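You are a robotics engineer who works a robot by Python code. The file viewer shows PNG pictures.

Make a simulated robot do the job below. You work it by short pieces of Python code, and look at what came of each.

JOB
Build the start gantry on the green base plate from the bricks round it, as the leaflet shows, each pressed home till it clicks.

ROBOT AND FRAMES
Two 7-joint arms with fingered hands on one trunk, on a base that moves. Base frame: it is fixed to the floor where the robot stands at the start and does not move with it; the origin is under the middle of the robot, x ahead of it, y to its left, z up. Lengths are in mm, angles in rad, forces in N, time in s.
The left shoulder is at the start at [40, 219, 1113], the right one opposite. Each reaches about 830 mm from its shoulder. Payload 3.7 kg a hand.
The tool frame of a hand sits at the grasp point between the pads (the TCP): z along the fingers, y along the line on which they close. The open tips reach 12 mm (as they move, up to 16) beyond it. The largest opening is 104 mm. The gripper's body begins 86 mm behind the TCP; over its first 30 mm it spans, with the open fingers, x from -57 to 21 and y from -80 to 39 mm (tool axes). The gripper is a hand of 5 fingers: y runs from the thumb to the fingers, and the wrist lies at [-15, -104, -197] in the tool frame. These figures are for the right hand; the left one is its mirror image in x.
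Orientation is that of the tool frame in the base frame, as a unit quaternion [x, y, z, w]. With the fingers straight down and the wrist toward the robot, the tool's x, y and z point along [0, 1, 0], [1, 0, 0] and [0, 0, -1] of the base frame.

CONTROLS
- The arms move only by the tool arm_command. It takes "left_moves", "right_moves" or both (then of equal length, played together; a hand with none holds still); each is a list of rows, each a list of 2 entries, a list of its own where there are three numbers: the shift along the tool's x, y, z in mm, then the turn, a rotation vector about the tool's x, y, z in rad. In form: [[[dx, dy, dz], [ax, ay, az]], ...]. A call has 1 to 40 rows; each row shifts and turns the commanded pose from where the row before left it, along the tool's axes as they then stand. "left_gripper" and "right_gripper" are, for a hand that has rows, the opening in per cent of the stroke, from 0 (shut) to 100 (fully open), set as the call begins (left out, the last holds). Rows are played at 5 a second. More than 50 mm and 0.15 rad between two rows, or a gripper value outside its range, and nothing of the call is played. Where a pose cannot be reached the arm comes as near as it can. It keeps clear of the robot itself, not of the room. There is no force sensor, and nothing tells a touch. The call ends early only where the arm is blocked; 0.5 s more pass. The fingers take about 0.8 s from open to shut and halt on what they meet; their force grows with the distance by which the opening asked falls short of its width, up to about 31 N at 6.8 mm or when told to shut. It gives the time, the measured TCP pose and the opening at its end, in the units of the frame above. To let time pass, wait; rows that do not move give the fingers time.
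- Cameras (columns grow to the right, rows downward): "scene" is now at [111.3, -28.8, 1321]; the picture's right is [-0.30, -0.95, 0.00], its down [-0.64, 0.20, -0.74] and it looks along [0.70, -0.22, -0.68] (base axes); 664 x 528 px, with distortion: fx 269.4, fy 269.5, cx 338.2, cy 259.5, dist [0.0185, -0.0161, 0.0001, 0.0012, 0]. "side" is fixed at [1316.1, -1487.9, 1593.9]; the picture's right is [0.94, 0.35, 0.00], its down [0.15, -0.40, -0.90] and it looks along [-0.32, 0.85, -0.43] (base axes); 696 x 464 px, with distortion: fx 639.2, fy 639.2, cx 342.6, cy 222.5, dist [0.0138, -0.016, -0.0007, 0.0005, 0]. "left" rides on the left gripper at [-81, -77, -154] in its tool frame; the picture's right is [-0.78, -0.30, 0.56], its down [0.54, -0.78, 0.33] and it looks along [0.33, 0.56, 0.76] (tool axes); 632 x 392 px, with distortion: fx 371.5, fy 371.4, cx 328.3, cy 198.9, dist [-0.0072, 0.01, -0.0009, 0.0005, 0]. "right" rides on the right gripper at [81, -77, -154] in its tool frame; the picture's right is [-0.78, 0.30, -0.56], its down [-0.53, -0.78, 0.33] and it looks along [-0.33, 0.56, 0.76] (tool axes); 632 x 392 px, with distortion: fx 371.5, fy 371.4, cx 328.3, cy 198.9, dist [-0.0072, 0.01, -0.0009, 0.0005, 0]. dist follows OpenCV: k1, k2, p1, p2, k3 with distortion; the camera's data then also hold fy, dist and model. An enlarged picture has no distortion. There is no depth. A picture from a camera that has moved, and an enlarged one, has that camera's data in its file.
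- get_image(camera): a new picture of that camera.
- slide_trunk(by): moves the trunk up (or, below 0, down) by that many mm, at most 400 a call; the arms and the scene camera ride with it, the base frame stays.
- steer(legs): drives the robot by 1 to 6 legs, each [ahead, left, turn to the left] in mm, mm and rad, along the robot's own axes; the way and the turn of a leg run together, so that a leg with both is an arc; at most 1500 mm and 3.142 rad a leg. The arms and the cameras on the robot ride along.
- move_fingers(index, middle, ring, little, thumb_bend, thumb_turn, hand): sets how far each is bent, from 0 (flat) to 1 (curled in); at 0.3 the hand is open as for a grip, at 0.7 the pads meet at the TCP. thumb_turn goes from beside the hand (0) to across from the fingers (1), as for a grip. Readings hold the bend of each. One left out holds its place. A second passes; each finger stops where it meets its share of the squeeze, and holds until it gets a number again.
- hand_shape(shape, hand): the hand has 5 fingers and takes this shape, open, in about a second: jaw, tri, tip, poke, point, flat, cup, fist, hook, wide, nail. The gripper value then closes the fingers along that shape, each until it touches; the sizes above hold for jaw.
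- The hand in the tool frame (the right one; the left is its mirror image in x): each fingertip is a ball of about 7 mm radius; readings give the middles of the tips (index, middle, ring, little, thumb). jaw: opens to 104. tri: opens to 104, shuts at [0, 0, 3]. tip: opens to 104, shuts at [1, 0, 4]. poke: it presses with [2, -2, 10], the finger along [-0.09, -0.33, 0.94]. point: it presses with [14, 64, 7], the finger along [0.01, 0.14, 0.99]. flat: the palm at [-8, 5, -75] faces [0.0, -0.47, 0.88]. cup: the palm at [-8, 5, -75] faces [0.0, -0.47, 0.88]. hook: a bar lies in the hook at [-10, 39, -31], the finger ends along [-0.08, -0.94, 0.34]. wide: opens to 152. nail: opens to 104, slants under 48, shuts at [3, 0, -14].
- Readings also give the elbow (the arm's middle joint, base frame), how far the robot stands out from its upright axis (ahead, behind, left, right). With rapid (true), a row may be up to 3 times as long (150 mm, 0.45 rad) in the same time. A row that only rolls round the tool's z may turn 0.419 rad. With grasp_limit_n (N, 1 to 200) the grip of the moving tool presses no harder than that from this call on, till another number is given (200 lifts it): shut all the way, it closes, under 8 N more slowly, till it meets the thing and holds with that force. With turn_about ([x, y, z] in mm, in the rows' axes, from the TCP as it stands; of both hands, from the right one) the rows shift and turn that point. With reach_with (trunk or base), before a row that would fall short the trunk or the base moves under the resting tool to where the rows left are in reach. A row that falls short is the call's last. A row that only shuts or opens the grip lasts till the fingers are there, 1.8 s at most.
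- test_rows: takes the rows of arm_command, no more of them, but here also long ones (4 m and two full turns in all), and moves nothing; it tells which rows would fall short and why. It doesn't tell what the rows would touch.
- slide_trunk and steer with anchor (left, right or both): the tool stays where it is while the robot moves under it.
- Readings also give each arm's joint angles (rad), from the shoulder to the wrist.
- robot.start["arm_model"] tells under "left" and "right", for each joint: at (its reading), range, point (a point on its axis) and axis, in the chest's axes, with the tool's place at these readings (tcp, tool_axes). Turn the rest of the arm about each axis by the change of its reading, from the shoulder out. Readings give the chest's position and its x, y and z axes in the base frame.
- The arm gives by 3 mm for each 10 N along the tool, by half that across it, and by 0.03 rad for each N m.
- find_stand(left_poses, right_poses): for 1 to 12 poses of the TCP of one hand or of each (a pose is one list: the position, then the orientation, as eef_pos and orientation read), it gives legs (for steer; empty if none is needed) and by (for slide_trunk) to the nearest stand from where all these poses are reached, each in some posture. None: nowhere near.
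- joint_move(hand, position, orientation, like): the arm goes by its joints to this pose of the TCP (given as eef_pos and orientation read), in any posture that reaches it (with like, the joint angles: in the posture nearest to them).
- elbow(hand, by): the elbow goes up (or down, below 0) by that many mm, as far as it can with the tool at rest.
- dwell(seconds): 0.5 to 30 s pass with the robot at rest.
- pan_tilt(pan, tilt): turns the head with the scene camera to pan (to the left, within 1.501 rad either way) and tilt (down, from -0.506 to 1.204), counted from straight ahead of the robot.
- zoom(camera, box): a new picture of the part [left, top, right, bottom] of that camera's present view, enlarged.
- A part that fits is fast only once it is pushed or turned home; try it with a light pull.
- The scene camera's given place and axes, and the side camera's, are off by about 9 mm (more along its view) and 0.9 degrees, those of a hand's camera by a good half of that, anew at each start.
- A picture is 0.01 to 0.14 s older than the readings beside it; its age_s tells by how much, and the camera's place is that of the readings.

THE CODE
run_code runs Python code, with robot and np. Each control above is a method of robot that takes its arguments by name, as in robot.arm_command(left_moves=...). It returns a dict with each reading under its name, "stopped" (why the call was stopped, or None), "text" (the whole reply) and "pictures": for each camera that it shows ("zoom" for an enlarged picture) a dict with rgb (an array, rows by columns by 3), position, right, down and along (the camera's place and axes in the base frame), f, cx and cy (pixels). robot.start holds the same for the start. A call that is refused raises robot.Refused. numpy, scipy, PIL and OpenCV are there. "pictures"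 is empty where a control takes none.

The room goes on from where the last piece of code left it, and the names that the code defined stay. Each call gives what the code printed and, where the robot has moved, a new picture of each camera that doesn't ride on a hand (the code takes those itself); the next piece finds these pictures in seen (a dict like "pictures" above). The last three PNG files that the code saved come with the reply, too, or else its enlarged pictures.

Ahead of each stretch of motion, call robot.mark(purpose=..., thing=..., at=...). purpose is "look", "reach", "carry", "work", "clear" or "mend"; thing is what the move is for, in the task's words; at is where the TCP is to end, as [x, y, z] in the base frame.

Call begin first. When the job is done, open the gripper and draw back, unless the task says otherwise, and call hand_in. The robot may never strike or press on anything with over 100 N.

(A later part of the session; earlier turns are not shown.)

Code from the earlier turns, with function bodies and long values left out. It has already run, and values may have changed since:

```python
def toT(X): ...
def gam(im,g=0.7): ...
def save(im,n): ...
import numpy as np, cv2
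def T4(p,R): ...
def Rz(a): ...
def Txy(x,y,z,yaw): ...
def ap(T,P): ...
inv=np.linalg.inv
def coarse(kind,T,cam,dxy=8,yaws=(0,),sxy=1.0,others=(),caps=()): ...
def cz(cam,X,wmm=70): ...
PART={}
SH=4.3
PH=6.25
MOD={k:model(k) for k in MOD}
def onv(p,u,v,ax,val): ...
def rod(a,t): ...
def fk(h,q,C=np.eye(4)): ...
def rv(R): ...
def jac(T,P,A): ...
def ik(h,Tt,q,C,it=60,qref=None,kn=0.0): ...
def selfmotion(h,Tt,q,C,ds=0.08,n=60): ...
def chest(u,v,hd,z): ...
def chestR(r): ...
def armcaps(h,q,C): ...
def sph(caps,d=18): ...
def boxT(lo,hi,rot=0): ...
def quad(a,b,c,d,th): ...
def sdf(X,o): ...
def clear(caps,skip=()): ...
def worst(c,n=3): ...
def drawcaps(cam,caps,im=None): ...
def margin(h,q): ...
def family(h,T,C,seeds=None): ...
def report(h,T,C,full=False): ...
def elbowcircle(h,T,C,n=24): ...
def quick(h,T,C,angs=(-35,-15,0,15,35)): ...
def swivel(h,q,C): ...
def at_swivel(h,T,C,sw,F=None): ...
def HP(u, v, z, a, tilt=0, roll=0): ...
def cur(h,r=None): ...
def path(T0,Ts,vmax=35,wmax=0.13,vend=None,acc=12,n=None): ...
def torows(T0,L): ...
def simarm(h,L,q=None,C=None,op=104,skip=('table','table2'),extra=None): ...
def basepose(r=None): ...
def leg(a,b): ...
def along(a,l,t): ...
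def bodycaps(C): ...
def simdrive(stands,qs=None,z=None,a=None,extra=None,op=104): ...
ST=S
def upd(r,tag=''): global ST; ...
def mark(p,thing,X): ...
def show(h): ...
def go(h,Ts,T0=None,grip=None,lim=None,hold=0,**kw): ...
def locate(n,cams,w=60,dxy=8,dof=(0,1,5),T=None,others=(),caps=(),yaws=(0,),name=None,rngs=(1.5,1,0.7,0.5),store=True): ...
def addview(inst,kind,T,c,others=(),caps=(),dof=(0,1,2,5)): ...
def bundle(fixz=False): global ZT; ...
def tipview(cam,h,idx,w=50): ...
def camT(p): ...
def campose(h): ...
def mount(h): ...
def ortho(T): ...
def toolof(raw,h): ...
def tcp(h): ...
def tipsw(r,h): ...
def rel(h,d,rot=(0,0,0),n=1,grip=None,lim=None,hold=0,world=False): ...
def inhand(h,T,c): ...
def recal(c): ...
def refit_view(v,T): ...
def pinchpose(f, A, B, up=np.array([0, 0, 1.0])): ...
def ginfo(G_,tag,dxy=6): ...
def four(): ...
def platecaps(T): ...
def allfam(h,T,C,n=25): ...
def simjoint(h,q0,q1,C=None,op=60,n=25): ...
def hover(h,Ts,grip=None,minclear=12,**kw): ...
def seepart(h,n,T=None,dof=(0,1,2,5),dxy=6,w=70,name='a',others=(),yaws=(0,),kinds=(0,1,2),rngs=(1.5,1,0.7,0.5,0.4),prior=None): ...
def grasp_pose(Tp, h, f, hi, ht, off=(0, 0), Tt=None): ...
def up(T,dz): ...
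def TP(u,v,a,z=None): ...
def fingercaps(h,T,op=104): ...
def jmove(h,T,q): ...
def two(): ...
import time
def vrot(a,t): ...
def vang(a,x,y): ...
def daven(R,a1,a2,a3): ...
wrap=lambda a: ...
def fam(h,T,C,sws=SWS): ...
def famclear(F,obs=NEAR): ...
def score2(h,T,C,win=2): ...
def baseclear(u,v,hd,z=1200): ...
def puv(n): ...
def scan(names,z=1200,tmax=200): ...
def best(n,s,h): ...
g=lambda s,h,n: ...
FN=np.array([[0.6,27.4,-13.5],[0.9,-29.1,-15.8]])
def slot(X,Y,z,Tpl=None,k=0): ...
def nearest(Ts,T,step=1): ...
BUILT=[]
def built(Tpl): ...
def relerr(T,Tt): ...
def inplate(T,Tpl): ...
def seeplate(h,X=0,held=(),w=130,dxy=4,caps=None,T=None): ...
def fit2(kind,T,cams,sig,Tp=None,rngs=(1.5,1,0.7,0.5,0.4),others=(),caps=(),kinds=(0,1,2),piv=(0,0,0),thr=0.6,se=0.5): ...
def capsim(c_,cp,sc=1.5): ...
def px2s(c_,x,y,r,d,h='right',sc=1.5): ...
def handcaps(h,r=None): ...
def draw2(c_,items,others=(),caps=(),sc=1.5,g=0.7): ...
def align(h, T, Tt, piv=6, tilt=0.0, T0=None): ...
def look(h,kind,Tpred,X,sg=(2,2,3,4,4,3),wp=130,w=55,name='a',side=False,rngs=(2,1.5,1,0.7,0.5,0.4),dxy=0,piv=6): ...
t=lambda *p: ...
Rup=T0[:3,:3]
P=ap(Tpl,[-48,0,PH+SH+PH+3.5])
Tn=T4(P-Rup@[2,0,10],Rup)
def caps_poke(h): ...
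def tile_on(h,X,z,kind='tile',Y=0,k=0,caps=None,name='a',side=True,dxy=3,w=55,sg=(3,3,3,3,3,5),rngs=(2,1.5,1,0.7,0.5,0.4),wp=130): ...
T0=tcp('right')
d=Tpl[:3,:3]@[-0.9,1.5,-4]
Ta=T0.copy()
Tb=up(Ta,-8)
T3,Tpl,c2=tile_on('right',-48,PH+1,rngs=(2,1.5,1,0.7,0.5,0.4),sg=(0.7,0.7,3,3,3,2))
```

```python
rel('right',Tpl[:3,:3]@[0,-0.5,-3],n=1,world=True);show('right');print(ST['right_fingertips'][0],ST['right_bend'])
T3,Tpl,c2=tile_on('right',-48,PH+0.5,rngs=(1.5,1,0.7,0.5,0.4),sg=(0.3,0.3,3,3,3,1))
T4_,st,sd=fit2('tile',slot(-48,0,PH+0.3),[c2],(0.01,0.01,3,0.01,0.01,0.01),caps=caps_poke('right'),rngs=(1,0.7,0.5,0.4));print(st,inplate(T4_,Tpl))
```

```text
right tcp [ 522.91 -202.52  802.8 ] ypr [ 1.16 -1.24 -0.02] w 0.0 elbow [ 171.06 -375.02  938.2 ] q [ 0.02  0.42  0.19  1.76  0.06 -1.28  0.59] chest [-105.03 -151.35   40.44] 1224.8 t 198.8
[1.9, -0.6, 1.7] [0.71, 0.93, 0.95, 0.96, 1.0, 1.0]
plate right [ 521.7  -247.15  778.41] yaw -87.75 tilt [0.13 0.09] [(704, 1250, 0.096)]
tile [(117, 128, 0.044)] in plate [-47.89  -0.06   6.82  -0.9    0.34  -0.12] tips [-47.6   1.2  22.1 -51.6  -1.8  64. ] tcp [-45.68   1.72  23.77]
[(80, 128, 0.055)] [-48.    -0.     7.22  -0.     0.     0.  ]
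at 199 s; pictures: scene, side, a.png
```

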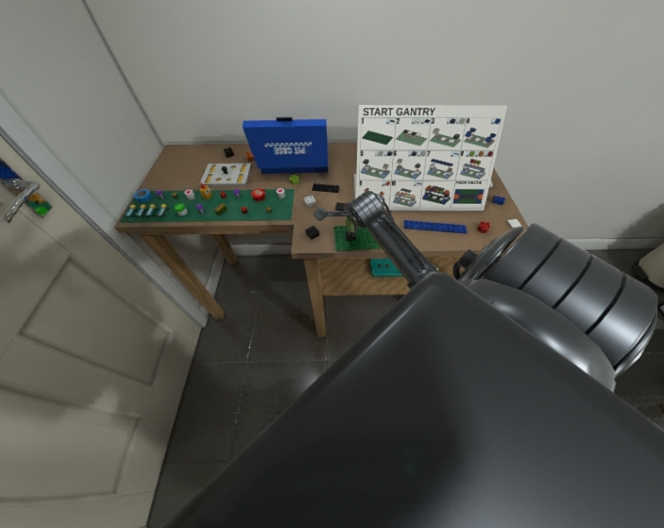

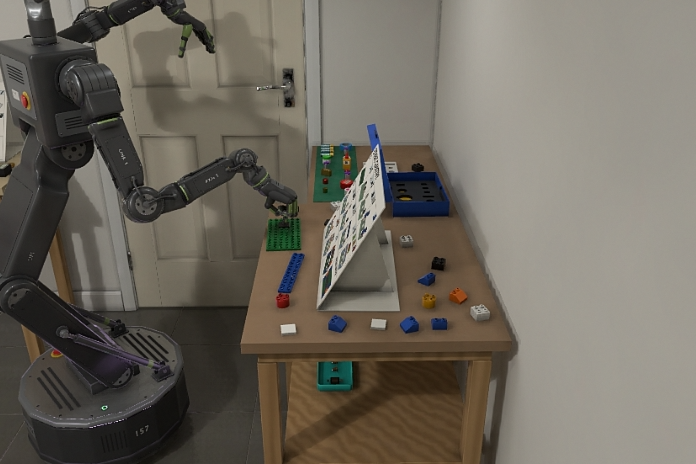

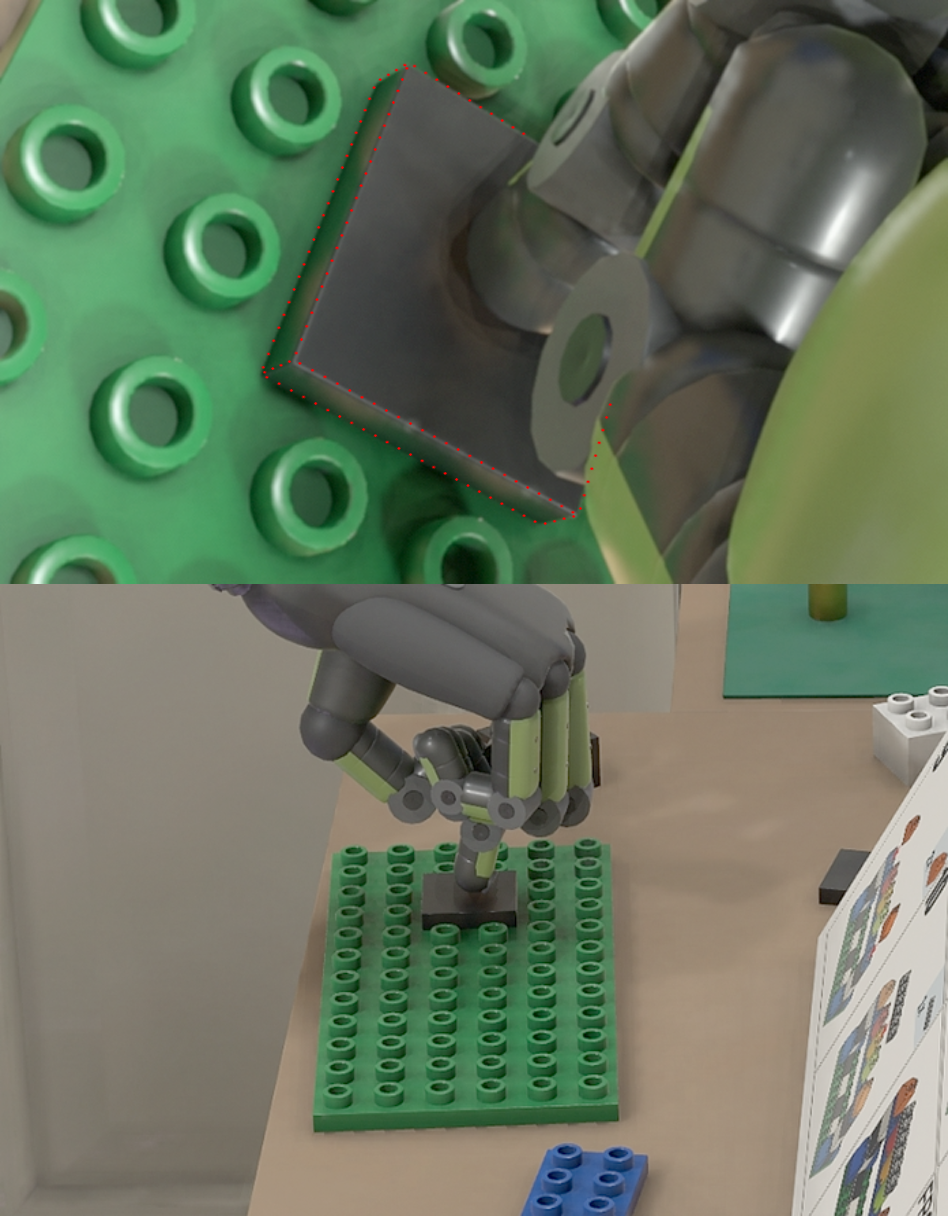

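```python
def sidez(items,cam='side',X=0,w=70,name='a',Tpl0=None,caps=(),sc=2.5):
    Tp=PART['G'][1] if Tpl0 is None else Tpl0;c_=cz(cam,ap(Tp,[X,0,10]),w);oth=lambda Tp:built(Tp)+[(k,Tp@L) for k,L in items]
    Tp,s=coarse('green',Tp,c_,5,(0,),others=oth(Tp),caps=caps)
    Tp,st,sd=fit2('green',Tp,[c_],(4,4,1,0.3,0.3,1),rngs=(2.5,2,1.5,1,0.8),others=oth(Tp),caps=caps);print(cam,'plate',st,toT(Tp[:3,3]))
    its=[]
    for i,(k,L) in enumerate(items):
        o=built(Tp)+[(k2,Tp@L2) for j,(k2,L2) in enumerate(items) if j!=i]
        T,st,sd=fit2(k,Tp@L,[c_],(0.01,0.01,3,0.01,0.01,0.01),rngs=(2,1.5,1,0.8),others=o,caps=caps);print('  ',k,st,inplate(T,Tp)[:3],sd[2]);its.append((k,T))
    if name: save(draw2(c_,its[:1]+[('green',Tp)]+its[1:],caps=caps,sc=sc,g=0.6),name)
    return c_,Tp
c_,Tp=sidez([('tile',Txy(-48,0,PH+0.3,0))],X=-20,caps=caps_poke('right'))
# stud height from the hand camera
cs=cz('right',ap(Tpl,[-72,-24,8]),28);print(cs['f'])
save(draw2(cs,[('green',Tpl)],sc=2),'b')
cs2=cz('right',ap(Tpl,[-60,-14,8]),28)
save(draw2(cs2,[('tile',slot(-48,0,PH)),('green',Tpl)],sc=2,g=0.5),'c')
```

```text
side plate [(1840, 1931, 0.094)] [ 520.14 -243.05  778.2 ]
   tile [(89, 142, 0.208)] [-48.     0.     6.46] 0.1849098697033344
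2399.2
at 199 s; pictures: a.png, b.png, c.png
```

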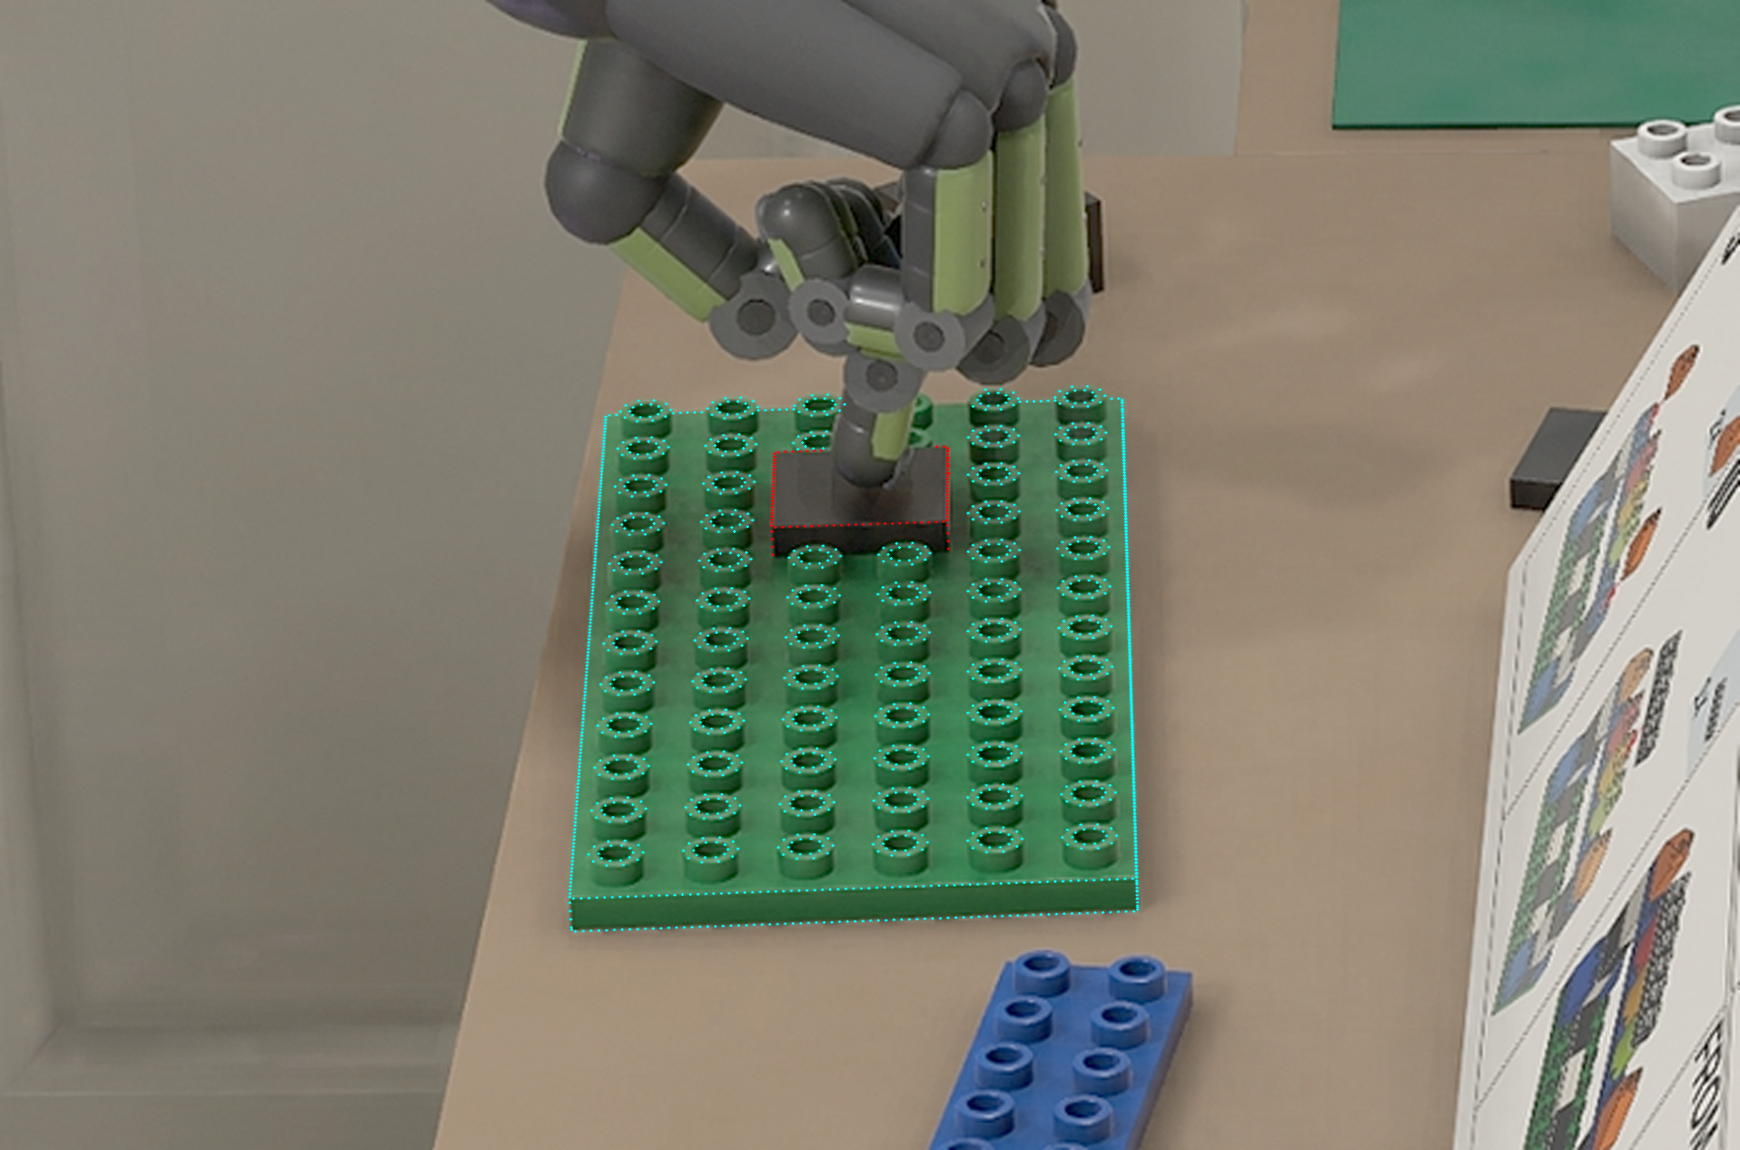

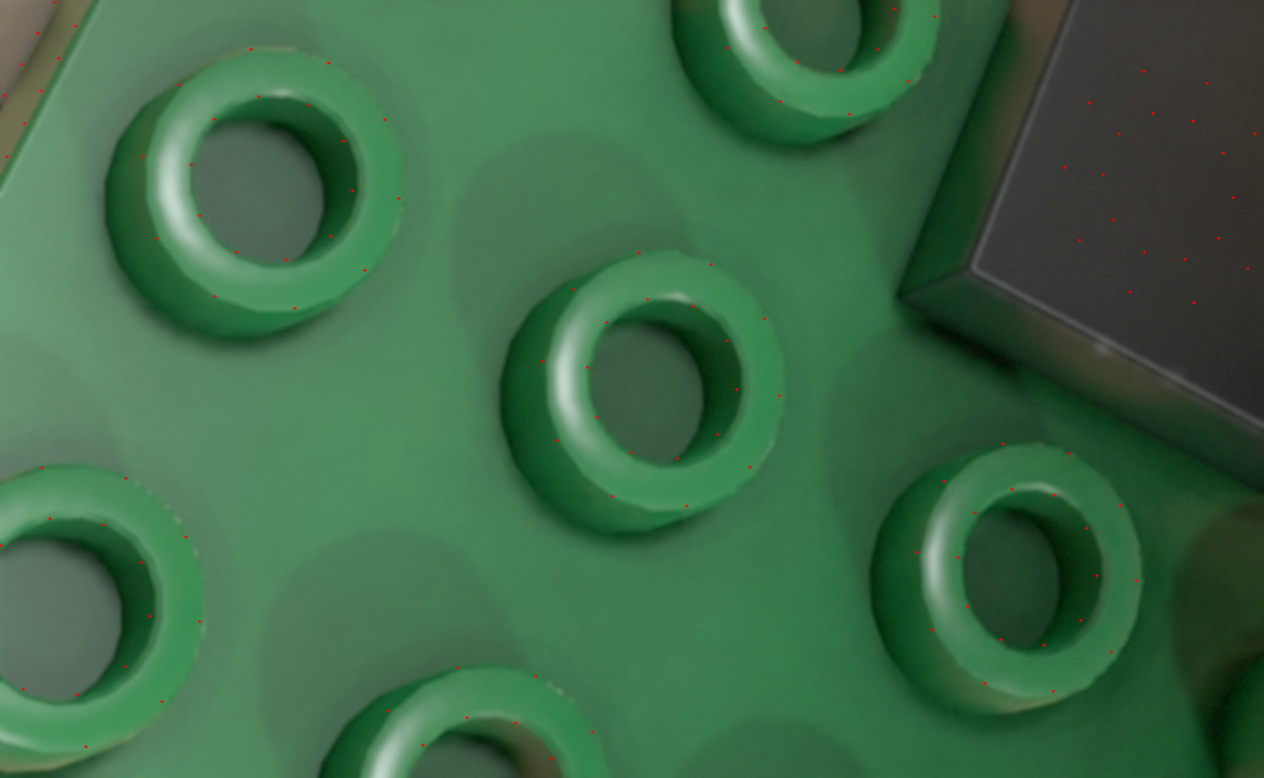

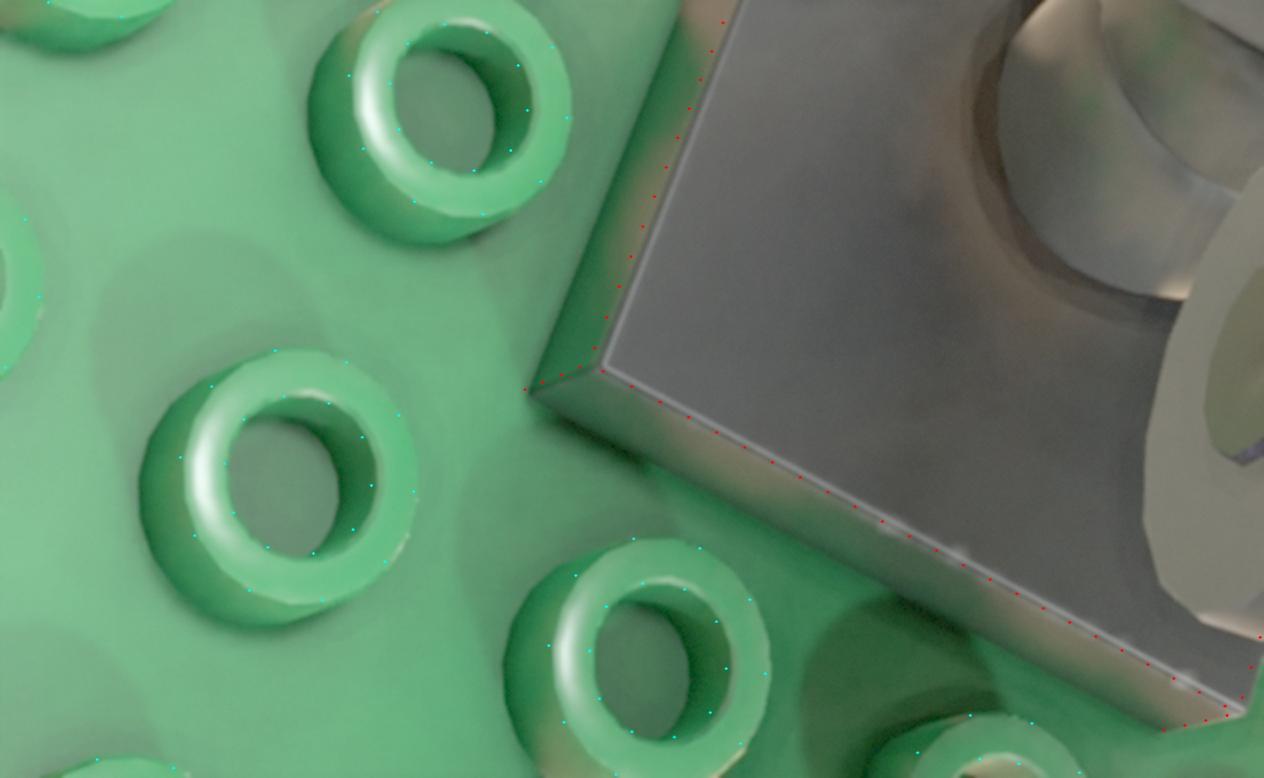

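```python
BUILT.append(('BTA',Txy(-48,0,6.4,0)))
PU,PV,_=puv('G')
def best_at(h,opts,C):
    return max([(score2(h,HP(*o),C,win=1)[0],round(o[3])) for o in opts])
def topt(n,ys): u,v,a=puv(n);return [(u,v,790,a+y) for y in ys]
RT={'WTA':topt('WTA',(0,90)),'WTB':topt('WTB',(0,90)),'W2':topt('W2',(0,)),'S1':topt('S1',(90,)),'S2':topt('S2',(270,)),'S3':topt('S3',(-90,)),'O1':topt('O1',(90,)),'amber':[(*puv('amber')[:2],790,a) for a in(-28,62)],'red':topt('red',(0,90)),
 'pL0':[(PU,PV+80,830,0)],'pR0':[(PU,PV-80,830,0)],'pL90':[(PU,PV+80,810,90)],'pR90':[(PU,PV-80,810,90)],'BTB':topt('BTB',(0,))}
LT={'BTB':topt('BTB',(0,)),'W1':topt('W1',(0,-90)),'K1':topt('K1',(0,-90)),'pL0':[(PU,PV+80,830,0)],'pR0':[(PU,PV-80,830,0)]}
out=[];t0=time.time()
for u in(170,200,230,260):
    for v in(-620,-580,-540,-500,-460):
        for hd in(30,40,50,60):
            if baseclear(u,v,hd,1225)<35: continue
            C=chest(u,v,np.radians(hd),1225)
            r_={n:best_at('right',o,C) for n,o in RT.items()};l_={n:best_at('left',o,C) for n,o in LT.items()}
            sc=sum(np.clip(x[0],0,1) for x in r_.values())+0.5*sum(np.clip(x[0],0,1) for x in l_.values())
            out.append((sc,(u,v,hd),r_,l_))
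print(time.time()-t0)
for o in sorted(out,key=lambda x:-x[0])[:10]: print('%.1f'%o[0],o[1],' '.join('%s:%.1f'%(n,x[0]) for n,x in o[2].items()),'|',' '.join('%s:%.1f'%(n,x[0]) for n,x in o[3].items()))
```

```text
5.15215277671814
15.1 (230, -500, 40) WTA:1.0 WTB:1.9 W2:1.0 S1:1.6 S2:1.9 S3:0.6 O1:0.7 amber:1.0 red:0.6 pL0:0.8 pR0:0.9 pL90:1.3 pR90:1.3 BTB:1.2 | BTB:2.2 W1:1.7 K1:2.7 pL0:2.1 pR0:1.7
14.9 (260, -500, 40) WTA:0.9 WTB:1.9 W2:1.1 S1:1.5 S2:2.2 S3:0.6 O1:0.8 amber:1.1 red:0.5 pL0:0.7 pR0:0.9 pL90:1.2 pR90:1.0 BTB:1.1 | BTB:2.4 W1:2.4 K1:2.7 pL0:1.8 pR0:1.3
14.8 (200, -500, 40) WTA:1.1 WTB:1.9 W2:0.8 S1:1.7 S2:0.9 S3:0.6 O1:0.4 amber:0.9 red:0.8 pL0:1.0 pR0:1.0 pL90:1.5 pR90:1.5 BTB:1.3 | BTB:1.8 W1:0.7 K1:2.7 pL0:2.4 pR0:2.0
14.7 (230, -540, 50) WTA:0.9 WTB:1.8 W2:1.1 S1:1.5 S2:2.0 S3:0.6 O1:0.8 amber:1.1 red:0.5 pL0:1.0 pR0:1.0 pL90:1.2 pR90:1.1 BTB:1.5 | BTB:0.9 W1:-0.4 K1:2.7 pL0:2.9 pR0:2.1
14.7 (230, -460, 40) WTA:0.9 WTB:1.9 W2:0.8 S1:1.6 S2:1.4 S3:0.6 O1:0.5 amber:0.9 red:0.8 pL0:1.0 pR0:0.8 pL90:1.2 pR90:1.0 BTB:1.5 | BTB:2.1 W1:2.0 K1:2.7 pL0:1.9 pR0:1.7
14.6 (230, -500, 50) WTA:0.9 WTB:1.6 W2:1.0 S1:1.5 S2:1.8 S3:0.6 O1:0.7 amber:1.0 red:0.6 pL0:1.1 pR0:0.8 pL90:1.2 pR90:1.0 BTB:1.5 | BTB:1.4 W1:0.3 K1:2.7 pL0:2.6 pR0:2.0
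14.5 (260, -460, 40) WTA:0.8 WTB:1.7 W2:1.0 S1:1.5 S2:2.1 S3:0.6 O1:0.7 amber:1.0 red:0.6 pL0:0.7 pR0:0.8 pL90:1.1 pR90:0.9 BTB:1.3 | BTB:2.4 W1:2.4 K1:2.7 pL0:1.6 pR0:1.4
14.5 (260, -460, 30) WTA:1.1 WTB:1.9 W2:0.9 S1:1.7 S2:1.9 S3:0.6 O1:0.6 amber:1.0 red:0.6 pL0:0.5 pR0:0.8 pL90:1.2 pR90:1.2 BTB:0.9 | BTB:2.4 W1:2.5 K1:2.7 pL0:1.2 pR0:1.0
14.3 (200, -540, 50) WTA:1.0 WTB:1.9 W2:1.0 S1:1.5 S2:1.8 S3:0.6 O1:0.6 amber:1.0 red:0.6 pL0:1.2 pR0:1.0 pL90:1.4 pR90:1.3 BTB:1.4 | BTB:-0.1 W1:-9.0 K1:2.4 pL0:2.8 pR0:2.1
14.3 (200, -580, 60) WTA:0.9 WTB:1.7 W2:1.1 S1:1.4 S2:1.7 S3:0.6 O1:0.8 amber:1.1 red:0.5 pL0:1.4 pR0:1.0 pL90:1.3 pR90:1.2 BTB:1.4 | BTB:-9.0 W1:-9.0 K1:1.3 pL0:2.0 pR0:1.7
at 199 s; pictures: none, as the robot has not moved
```

```python
M=(225,-500,42);CM=chest(M[0],M[1],np.radians(M[2]),1225);C0=chestR(ST)
Tw=up(grasp_pose(PART['WTA'][1],'right',FN,5.5,6.8,Tt=HP(0,0,0,6)),80)
Tret=C0@inv(CM)@Tw;print(toT(Tret[:3,3]))
T0=tcp('right');L=path(T0,[up(T0,45),HP(440,-235,865,2),Tret],vmax=40);sa=simarm('right',L,op=60,skip=());print(len(L),sa)
qW=sa['q']
print(simdrive([M],qs={'right':qW,'left':np.array(ST['left_joint angles'])}))
def chain(h,q,C,segs,op=60,verbose=True):
    for nm,Ts in segs:
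        T0=fk(h,q,C)[0];L=path(T0,Ts,vmax=40);sa=simarm(h,L,q=q,C=C,op=op);q=sa['q']
        if verbose: print('%-8s'%nm,len(L),q.round(2),'err',sa['err'],'mg',sa['margin'],'sw',sa['sw'],sa['worst'][:2])
    return q
PL=lambda X,z=800,a=2,Y=0:HP(PU+Y,PV-X,z,a)
def at(n,y,z=790): u,v,a=puv(n);return HP(u,v,z,np.degrees(wrap(np.radians(a+y))))
q=chain('right',qW,CM,[('WTA',[at('WTA',0,772)]),('plate',[at('WTA',0,830),PL(-16,830),PL(-16)]),('BTB',[PL(-16,830),at('BTB',0,830),at('BTB',0,772)]),('plate',[at('BTB',0,830),PL(16,830),PL(16)]),
 ('WTB',[PL(16,850),HP(530,-640,850,0),HP(620,-730,850,-5),at('WTB',0,830),at('WTB',0,772)])])
```

```text
[ 218.97 -380.45  851.64]
13 {'q': array([-1.13, -0.2 ,  0.74,  2.49,  0.54, -0.85,  0.08]), 'err': np.float64(65.2), 'margin': np.float64(0.02), 'sw': -9, 'worst': [(20, 'table', 'fing', 0), (50, 'leaf', 'fing', 0), (118, 'legFL', 'fing', 0)]}
([[18.519837938839053, -479.73816084610684, 0.027320618706050626]], [(38, 'table', 'r_fing', 0.54), (67, 'leaf', 'r_fing', 0.92), (67, 'legFR', 'base', 1.0), (122, 'shelf', 'knee', 1.0), (156, 'wallL', 'l_elb', 0.0)])
WTA      4 [-1.02 -0.22  0.63  2.31  0.44 -0.71 -0.  ] err 0.0 mg 0.04 sw -13 [(11, 'legFR', 'fing', 3), (55, 'leaf', 'fing', 3)]
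plate    17 [ 0.04 -0.37 -0.57  1.62 -0.9  -1.6   1.14] err 80.3 mg 0.02 sw -109 [(15, 'leaf', 'fing', 4), (23, 'legFR', 'fing', 0)]
BTB      9 [ 0.54 -0.37 -0.31  0.96 -0.78 -1.51  1.45] err 0.4 mg 0.02 sw -99 [(-11, 'leaf', 'fing', 4), (85, 'supL', 'fing', 5)]
plate    9 [-0.   -0.26 -0.63  1.75 -0.84 -1.66  1.14] err 0.0 mg 0.02 sw -104 [(-14, 'leaf', 'fing', 2), (85, 'supL', 'fing', 2)]
WTB      22 [-0.63  0.5   0.45  2.    0.17 -1.09  0.88] err 139.5 mg 0.02 sw -31 [(-24, 'leaf', 'cam', 21), (22, 'supR', 'cam', 20)]
at 199 s; pictures: none, as the robot has not moved
```

```python
def trial(P,verbose=True):
    CP=chest(P[0],P[1],np.radians(P[2]),1225);Tret=C0@inv(CP)@Tw;print(P,'ret',toT(Tret[:3,3]))
    T0=tcp('right');L=path(T0,[up(T0,45),HP(440,-235,865,2),Tret],vmax=40);sa=simarm('right',L,op=60,skip=());print(len(L),sa)
    q=chain('right',sa['q'],CP,[('WTA',[at('WTA',0,772)]),('plate',[at('WTA',0,830),PL(-16,830),PL(-16)]),('BTB',[PL(-16,830),at('BTB',0,830),at('BTB',0,772)]),('plate',[at('BTB',0,830),PL(16,830),PL(16)]),
     ('WTB',[PL(16,850),HP(510,-640,850,30),HP(620,-750,850,70),at('WTB',90,830),at('WTB',90,772)]),('plate',[at('WTB',90,830),HP(620,-750,850,70),HP(510,-640,850,30),PL(48,850),PL(48)]),
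     ('S1',[PL(48,850),HP(510,-640,850,30),HP(600,-720,850,60),at('S1',90,830),at('S1',90)]),('plate',[at('S1',90,840),HP(540,-660,850,80),PL(-80,850,92,32),PL(-80,800,92,32)])])
    return sa['q']
for P in[(130,-400,15),(110,-380,10),(110,-430,20),(130,-350,0)]: trial(P)
```

```text
(130, -400, 15) ret [ 416.3  -257.97  851.61]
10 {'q': array([-0.49,  0.58,  0.48,  2.16,  0.64, -1.17,  0.14]), 'err': np.float64(0.0), 'margin': np.float64(0.29), 'sw': -39, 'worst': [(21, 'table', 'fing', 0), (50, 'leaf', 'fing', 0), (118, 'legFL', 'fing', 0)]}
WTA      5 [-0.47  0.5   0.36  1.96  0.56 -0.97  0.06] err 0.0 mg 0.37 sw -40 [(11, 'legFR', 'fing', 4), (55, 'leaf', 'fing', 4)]
plate    17 [ 0.12 -0.34 -0.64  1.56 -0.68 -1.42  0.83] err 0.0 mg 0.05 sw -103 [(15, 'leaf', 'fing', 4), (23, 'legFR', 'fing', 0)]
BTB      9 [ 0.87 -0.38 -0.91  0.47 -0.2  -1.23  1.49] err 44.6 mg 0.02 sw 0 [(-26, 'leaf', 'palm', 8), (85, 'supL', 'fing', 5)]
plate    10 [ 0.44  0.06 -1.08  1.67 -0.21 -1.65  1.26] err 0.1 mg 0.02 sw -62 [(-21, 'leaf', 'palm', 0), (67, 'supL', 'fing', 0)]
WTB      24 [-1.13  2.44  0.01  0.86  0.73  1.04  0.82] err 401.2 mg 0.02 sw 74 [(32, 'leaf', 'fing', 14), (62, 'supR', 'fing', 21)]
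plate    28 [ 0.51  0.2  -1.19  1.78 -0.08 -1.68  1.38] err 317.8 mg 0.02 sw -51 [(24, 'leaf', 'palm', 7), (61, 'supR', 'fing', 6)]
S1       20 [-1.13  2.29 -0.    1.31  0.8   0.68  0.72] err 190.2 mg 0.02 sw 70 [(8, 'leaf', 'fing', 16), (80, 'supR', 'fing', 17)]
plate    22 [-1.13  2.55  0.84  1.7   0.75 -0.17  0.93] err 524.2 mg 0.02 sw 34 [(-14, 'leaf', 'fing', 4), (55, 'legFL', 'fing', 21)]
(110, -380, 10) ret [ 450.96 -219.25  851.59]
11 {'q': array([-0.29,  0.64,  0.35,  2.03,  0.67, -1.19,  0.08]), 'err': np.float64(0.0), 'margin': np.float64(0.34), 'sw': -43, 'worst': [(20, 'table', 'fing', 0), (50, 'leaf', 'fing', 0), (118, 'legFL', 'fing', 0)]}
WTA      5 [-0.29  0.55  0.25  1.84  0.6  -1.   -0.  ] err 0.0 mg 0.5 sw -43 [(11, 'legFR', 'fing', 4), (55, 'leaf', 'fing', 4)]
plate    17 [ 0.18 -0.31 -0.68  1.52 -0.59 -1.4   0.81] err 0.0 mg 0.09 sw -98 [(15, 'leaf', 'fing', 4), (23, 'legFR', 'fing', 0)]
BTB      9 [ 0.96 -0.38 -1.1   0.27  0.01 -1.1   1.48] err 127.1 mg 0.02 sw 0 [(-33, 'leaf', 'palm', 8), (45, 'supL', 'palm', 8)]
plate    11 [ 0.69  0.13 -1.34  1.63  0.06 -1.6   1.45] err 48.6 mg 0.02 sw -41 [(-37, 'leaf', 'palm', 0), (20, 'supL', 'fing', 0)]
WTB      24 [ 1.09  0.52 -1.06  0.05  1.95 -1.34 -1.95] err 51.1 mg 0.02 sw 0 [(30, 'leaf', 'palm', 21), (62, 'supR', 'fing', 21)]
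plate    23 [ 1.3  -0.38 -1.35  0.05  1.73 -0.72 -0.44] err 1022.0 mg 0.02 sw 0 [(-42, 'leaf', 'palm', 5), (14, 'lid', 'palm', 22)]
S1       26 [ 1.18  0.31 -1.16  0.05  2.12 -1.56 -2.15] err 1031.9 mg 0.02 sw 0 [(-45, 'leaf', 'wr', 22), (-38, 'supR', 'palm', 25)]
plate    26 [ 1.2  -0.38 -1.34  0.05  2.08 -1.14 -1.76] err 802.4 mg 0.02 sw 0 [(-48, 'leaf', 'fore', 2), (-16, 'supR', 'palm', 0)]
(110, -430, 20) ret [ 413.31 -267.9   851.61]
10 {'q': array([-0.5 ,  0.54,  0.5 ,  2.19,  0.58, -1.19,  0.2 ]), 'err': np.float64(0.0), 'margin': np.float64(0.28), 'sw': -40, 'worst': [(19, 'table', 'fing', 0), (50, 'leaf', 'fing', 0), (117, 'legFL', 'fing', 0)]}
WTA      5 [-0.49  0.46  0.38  1.99  0.49 -0.99  0.13] err 0.0 mg 0.35 sw -41 [(11, 'legFR', 'fing', 4), (55, 'leaf', 'fing', 4)]
plate    17 [ 0.21 -0.34 -0.58  1.47 -0.67 -1.42  0.89] err 0.0 mg 0.05 sw -100 [(15, 'leaf', 'fing', 4), (23, 'legFR', 'fing', 0)]
BTB      9 [ 1.01 -0.38 -0.82  0.15 -0.2  -1.08  1.54] err 111.7 mg 0.02 sw 0 [(-31, 'leaf', 'palm', 8), (46, 'supL', 'palm', 8)]
plate    10 [ 0.5   0.06 -1.05  1.59 -0.17 -1.65  1.31] err 39.7 mg 0.02 sw -60 [(-33, 'leaf', 'palm', 0), (26, 'supL', 'fing', 0)]
WTB      24 [-1.13  2.38  0.01  0.87  0.74  1.02  0.84] err 393.0 mg 0.02 sw 73 [(25, 'leaf', 'palm', 20), (62, 'supR', 'fing', 21)]
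plate    27 [ 0.64  0.23 -1.25  1.71  0.03 -1.67  1.51] err 311.2 mg 0.02 sw -43 [(25, 'leaf', 'palm', 6), (60, 'supR', 'fing', 5)]
S1       20 [-1.13  2.24 -0.01  1.33  0.83  0.64  0.72] err 173.6 mg 0.02 sw 70 [(8, 'leaf', 'fing', 16), (80, 'supR', 'fing', 17)]
plate    22 [-1.13  2.55  0.79  1.61  0.79 -0.11  0.96] err 519.5 mg 0.02 sw 36 [(-12, 'leaf', 'fing', 4), (55, 'legFL', 'fing', 21)]
(130, -350, 0) ret [ 458.49 -157.5   851.55]
12 {'q': array([-0.09,  0.66,  0.16,  1.94,  0.71, -1.2 , -0.  ]), 'err': np.float64(0.0), 'margin': np.float64(0.32), 'sw': -45, 'worst': [(21, 'table', 'fing', 0), (50, 'leaf', 'fing', 0), (100, 'legFL', 'fing', 11)]}
WTA      5 [-0.11  0.58  0.08  1.75  0.64 -1.01 -0.09] err 0.0 mg 0.59 sw -46 [(11, 'legFR', 'fing', 4), (55, 'leaf', 'fing', 4)]
plate    17 [ 0.13 -0.31 -0.8   1.54 -0.56 -1.38  0.75] err 0.0 mg 0.08 sw -98 [(15, 'leaf', 'fing', 4), (23, 'legFR', 'fing', 0)]
BTB      9 [ 0.93 -0.38 -1.37  0.42  0.18 -1.15  1.49] err 152.4 mg 0.02 sw 0 [(-35, 'leaf', 'palm', 8), (45, 'supL', 'palm', 8)]
plate    11 [ 0.88  0.08 -1.62  1.65  0.23 -1.53  1.6 ] err 89.3 mg 0.02 sw -26 [(-41, 'leaf', 'palm', 1), (15, 'supL', 'fing', 0)]
WTB      24 [ 1.14  0.39 -1.63  0.05  2.46 -1.31 -1.98] err 79.3 mg 0.02 sw 0 [(14, 'leaf', 'palm', 21), (62, 'supR', 'fing', 21)]
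plate    24 [ 0.79 -0.38 -1.82  0.05  2.21 -1.01 -0.6 ] err 893.8 mg 0.02 sw 0 [(-51, 'leaf', 'fore', 10), (-26, 'supR', 'wr', 10)]
S1       28 [ 1.13  0.24 -1.46  0.05  2.36 -1.53 -2.05] err 913.7 mg 0.02 sw 0 [(-50, 'leaf', 'fore', 21), (-24, 'supR', 'wr', 21)]
plate    25 [ 1.06 -0.38 -1.59  0.05  2.24 -1.24 -1.81] err 732.5 mg 0.02 sw 0 [(-49, 'leaf', 'fore', 7), (-26, 'supR', 'palm', 4)]
at 199 s; pictures: none, as the robot has not moved
```

```python
def qat(h,T,C,sw,like=None,j6=-1):
    F=fam(h,T,C,np.radians([sw]))
    if F is None: return None
    Q=F['Q'][:,0];Mg=F['M'][:,0];ok=[i for i in range(4) if Q[i][5]*j6>0]
    i=max(ok,key=lambda i:Mg[i]) if like is None else min(range(4),key=lambda i:np.abs(Q[i]-like).sum()+100*(Mg[i]<0))
    return Q[i]
for P in[(130,-400,15),(120,-400,25)]:
  CP=chest(P[0],P[1],np.radians(P[2]),1225)
  for sw in(-20,0,20):
    q=qat('right',Tw,CP,sw);print(P,sw,q.round(2))
    q=chain('right',q,CP,[('WTA',[at('WTA',0,772)]),('plate',[at('WTA',0,830),PL(-16,830),PL(-16)]),
     ('WTB',[PL(16,850),HP(510,-640,850,30),HP(620,-750,850,70),at('WTB',90,830),at('WTB',90,772)]),('plate',[at('WTB',90,830),HP(620,-750,850,70),HP(510,-640,850,30),PL(48,850),PL(48)]),
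     ('S1',[PL(48,850),HP(510,-640,850,30),HP(600,-720,850,60),at('S1',90,830),at('S1',90)]),('plate',[at('S1',90,840),HP(540,-660,850,80),PL(-80,850,92,32),PL(-80,800,92,32)])])
```

```text
(130, -400, 15) -20 [-0.65  0.84  0.4   2.16  0.65 -0.98  0.41]
WTA      5 [-0.56  0.75  0.21  1.96  0.53 -0.83  0.37] err 0.0 mg 0.37 sw -21 [(11, 'legFR', 'fing', 4), (55, 'leaf', 'fing', 4)]
plate    17 [ 0.23 -0.21 -0.79  1.56 -0.53 -1.52  0.98] err 0.0 mg 0.19 sw -88 [(15, 'leaf', 'fing', 4), (23, 'legFR', 'fing', 0)]
WTB      24 [-1.13  2.15  0.68  0.97  2.84 -0.85 -1.95] err 438.2 mg 0.02 sw 32 [(32, 'leaf', 'fing', 14), (62, 'supR', 'fing', 21)]
plate    28 [-1.13  2.55  1.24  2.49  2.84  1.99 -1.2 ] err 1034.7 mg 0.02 sw 21 [(31, 'leaf', 'fing', 9), (64, 'supR', 'fing', 6)]
S1       31 [-1.13  1.12  1.15  2.45  2.84  0.5  -2.98] err 1581.5 mg 0.02 sw -9 [(8, 'leaf', 'fing', 27), (80, 'supR', 'fing', 28)]
plate    33 [-1.13  2.55  0.68  1.69  2.84  0.13 -1.09] err 1029.3 mg 0.02 sw 40 [(-12, 'leaf', 'fing', 15), (55, 'legFL', 'fing', 32)]
(130, -400, 15) 0 [-0.85  1.11  0.39  2.16  0.58 -0.8   0.75]
WTA      5 [-0.62  1.03  0.04  1.96  0.43 -0.68  0.76] err 0.0 mg 0.33 sw -1 [(11, 'legFR', 'fing', 4), (55, 'leaf', 'fing', 4)]
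plate    17 [ 0.34 -0.12 -0.93  1.56 -0.38 -1.59  1.12] err 0.1 mg 0.25 sw -76 [(15, 'leaf', 'fing', 4), (23, 'legFR', 'fing', 0)]
WTB      24 [-1.13  2.15  0.68  0.97  2.84 -0.85 -1.95] err 438.2 mg 0.02 sw 32 [(32, 'leaf', 'fing', 14), (62, 'supR', 'fing', 21)]
plate    28 [-1.13  2.55  1.24  2.49  2.84  1.99 -1.2 ] err 1034.7 mg 0.02 sw 21 [(31, 'leaf', 'fing', 9), (64, 'supR', 'fing', 6)]
S1       31 [-1.13  1.12  1.15  2.45  2.84  0.5  -2.98] err 1581.5 mg 0.02 sw -9 [(8, 'leaf', 'fing', 27), (80, 'supR', 'fing', 28)]
plate    33 [-1.13  2.55  0.68  1.69  2.84  0.13 -1.09] err 1029.3 mg 0.02 sw 40 [(-12, 'leaf', 'fing', 15), (55, 'legFL', 'fing', 32)]
(130, -400, 15) 20 [ 1.84  1.77 -2.5   2.16  0.4  -0.64  1.17]
WTA      5 [ 1.52  1.43 -2.54  1.96 -0.15 -0.57  1.94] err 0.1 mg 0.02 sw 44 [(11, 'legFR', 'fing', 4), (55, 'leaf', 'fing', 4)]
plate    17 [ 1.28 -0.03 -2.03  1.56  0.66 -1.43  2.13] err 0.1 mg 0.02 sw 8 [(15, 'leaf', 'fing', 4), (23, 'legFR', 'fing', 0)]
WTB      24 [ 1.06  0.6  -1.89  0.06  2.84 -1.32 -1.99] err 14.1 mg 0.02 sw 0 [(32, 'leaf', 'fing', 14), (62, 'supR', 'fing', 21)]
plate    23 [ 0.63 -0.38 -2.2   0.05  1.98 -1.19  0.06] err 985.1 mg 0.02 sw 0 [(-51, 'leaf', 'fore', 9), (2, 'supR', 'wr', 8)]
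S1       29 [ 1.07  0.33 -1.33  0.05  2.37 -1.75 -2.19] err 1051.9 mg 0.02 sw 0 [(-52, 'leaf', 'fore', 27), (-42, 'supR', 'wr', 24)]
plate    28 [ 1.12 -0.38 -1.53  0.05  2.27 -1.23 -1.75] err 852.0 mg 0.02 sw 0 [(-52, 'leaf', 'fore', 0), (-43, 'supR', 'wr', 0)]
(120, -400, 25) -20 [-0.85  0.63  0.68  2.18  0.71 -0.96  0.29]
WTA      5 [-0.75  0.57  0.49  1.99  0.6  -0.81  0.24] err 0.0 mg 0.31 sw -20 [(11, 'legFR', 'fing', 4), (55, 'leaf', 'fing', 4)]
plate    17 [ 0.14 -0.18 -0.6   1.68 -0.6  -1.52  0.92] err 0.0 mg 0.18 sw -95 [(15, 'leaf', 'fing', 4), (23, 'legFR', 'fing', 0)]
WTB      24 [ 0.82  0.82 -0.54  0.23  1.7  -1.36 -1.91] err 0.1 mg 0.02 sw 0 [(32, 'leaf', 'fing', 14), (62, 'supR', 'fing', 21)]
plate    23 [ 0.06 -0.   -0.59  1.88 -0.5  -1.56  0.91] err 0.1 mg 0.02 sw -87 [(32, 'leaf', 'fing', 8), (62, 'supR', 'fing', 0)]
S1       20 [-0.15  1.27 -0.28  1.3   2.1  -0.8  -1.35] err 0.3 mg 0.02 sw 10 [(8, 'leaf', 'fing', 16), (80, 'supR', 'fing', 17)]
plate    21 [-1.13  2.55  0.64  1.66  2.84  0.11 -1.05] err 428.7 mg 0.02 sw 42 [(-12, 'leaf', 'fing', 3), (55, 'legFL', 'fing', 20)]
(120, -400, 25) 0 [ 2.04  2.28 -2.47  2.18  0.63 -0.76  0.62]
WTA      5 [ 2.39  2.55 -2.55  2.    0.6  -0.81  0.23] err 97.2 mg 0.02 sw -22 [(11, 'legFR', 'fing', 4), (55, 'leaf', 'fing', 4)]
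plate    17 [ 2.78  2.25 -2.55  2.49 -2.84  1.68 -1.3 ] err 1422.5 mg 0.02 sw -36 [(34, 'leaf', 'fing', 4), (53, 'legFR', 'fing', 0)]
WTB      36 [-1.13  2.21  0.01  0.87 -2.44 -1.06 -2.35] err 370.5 mg 0.02 sw 70 [(17, 'leaf', 'palm', 32), (62, 'supR', 'fing', 33)]
plate    27 [ 1.25  0.36 -2.02  1.88 -2.62  1.53 -0.92] err 271.5 mg 0.02 sw 6 [(20, 'leaf', 'palm', 6), (58, 'supR', 'fing', 5)]
S1       20 [-1.13  1.98  0.02  1.32 -2.58 -0.63 -2.33] err 141.5 mg 0.02 sw 63 [(8, 'leaf', 'fing', 16), (80, 'supR', 'fing', 17)]
plate    22 [-1.13  2.55  0.73  1.67 -2.68  0.12 -1.87] err 429.7 mg 0.02 sw 38 [(-13, 'leaf', 'fing', 3), (55, 'legFL', 'fing', 21)]
(120, -400, 25) 20 [ 1.68  2.06 -2.35  2.18  0.43 -0.6   1.07]
WTA      5 [ 1.48  1.69 -2.55  1.99 -0.25 -0.55  1.97] err 40.0 mg 0.02 sw 47 [(11, 'legFR', 'fing', 4), (55, 'leaf', 'fing', 4)]
plate    17 [ 1.24  0.18 -1.96  1.68  0.6  -1.52  2.17] err 0.1 mg 0.09 sw 4 [(15, 'leaf', 'fing', 4), (23, 'legFR', 'fing', 0)]
WTB      24 [-1.13  2.21  0.01  0.87  0.7   1.06  0.79] err 370.9 mg 0.02 sw 69 [(17, 'leaf', 'palm', 20), (62, 'supR', 'fing', 21)]
plate    27 [ 1.3   0.34 -2.08  1.88  0.56 -1.5   2.27] err 272.0 mg 0.02 sw 10 [(20, 'leaf', 'palm', 6), (58, 'supR', 'fing', 5)]
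S1       20 [-1.13  1.96  0.05  1.32  0.52  0.62  0.84] err 115.7 mg 0.02 sw 62 [(8, 'leaf', 'fing', 16), (80, 'supR', 'fing', 17)]
plate    22 [-1.13  2.55  0.71  1.67  0.35 -0.11  1.4 ] err 429.1 mg 0.02 sw 39 [(-14, 'leaf', 'fing', 3), (55, 'legFL', 'fing', 21)]
at 199 s; pictures: none, as the robot has not moved
```

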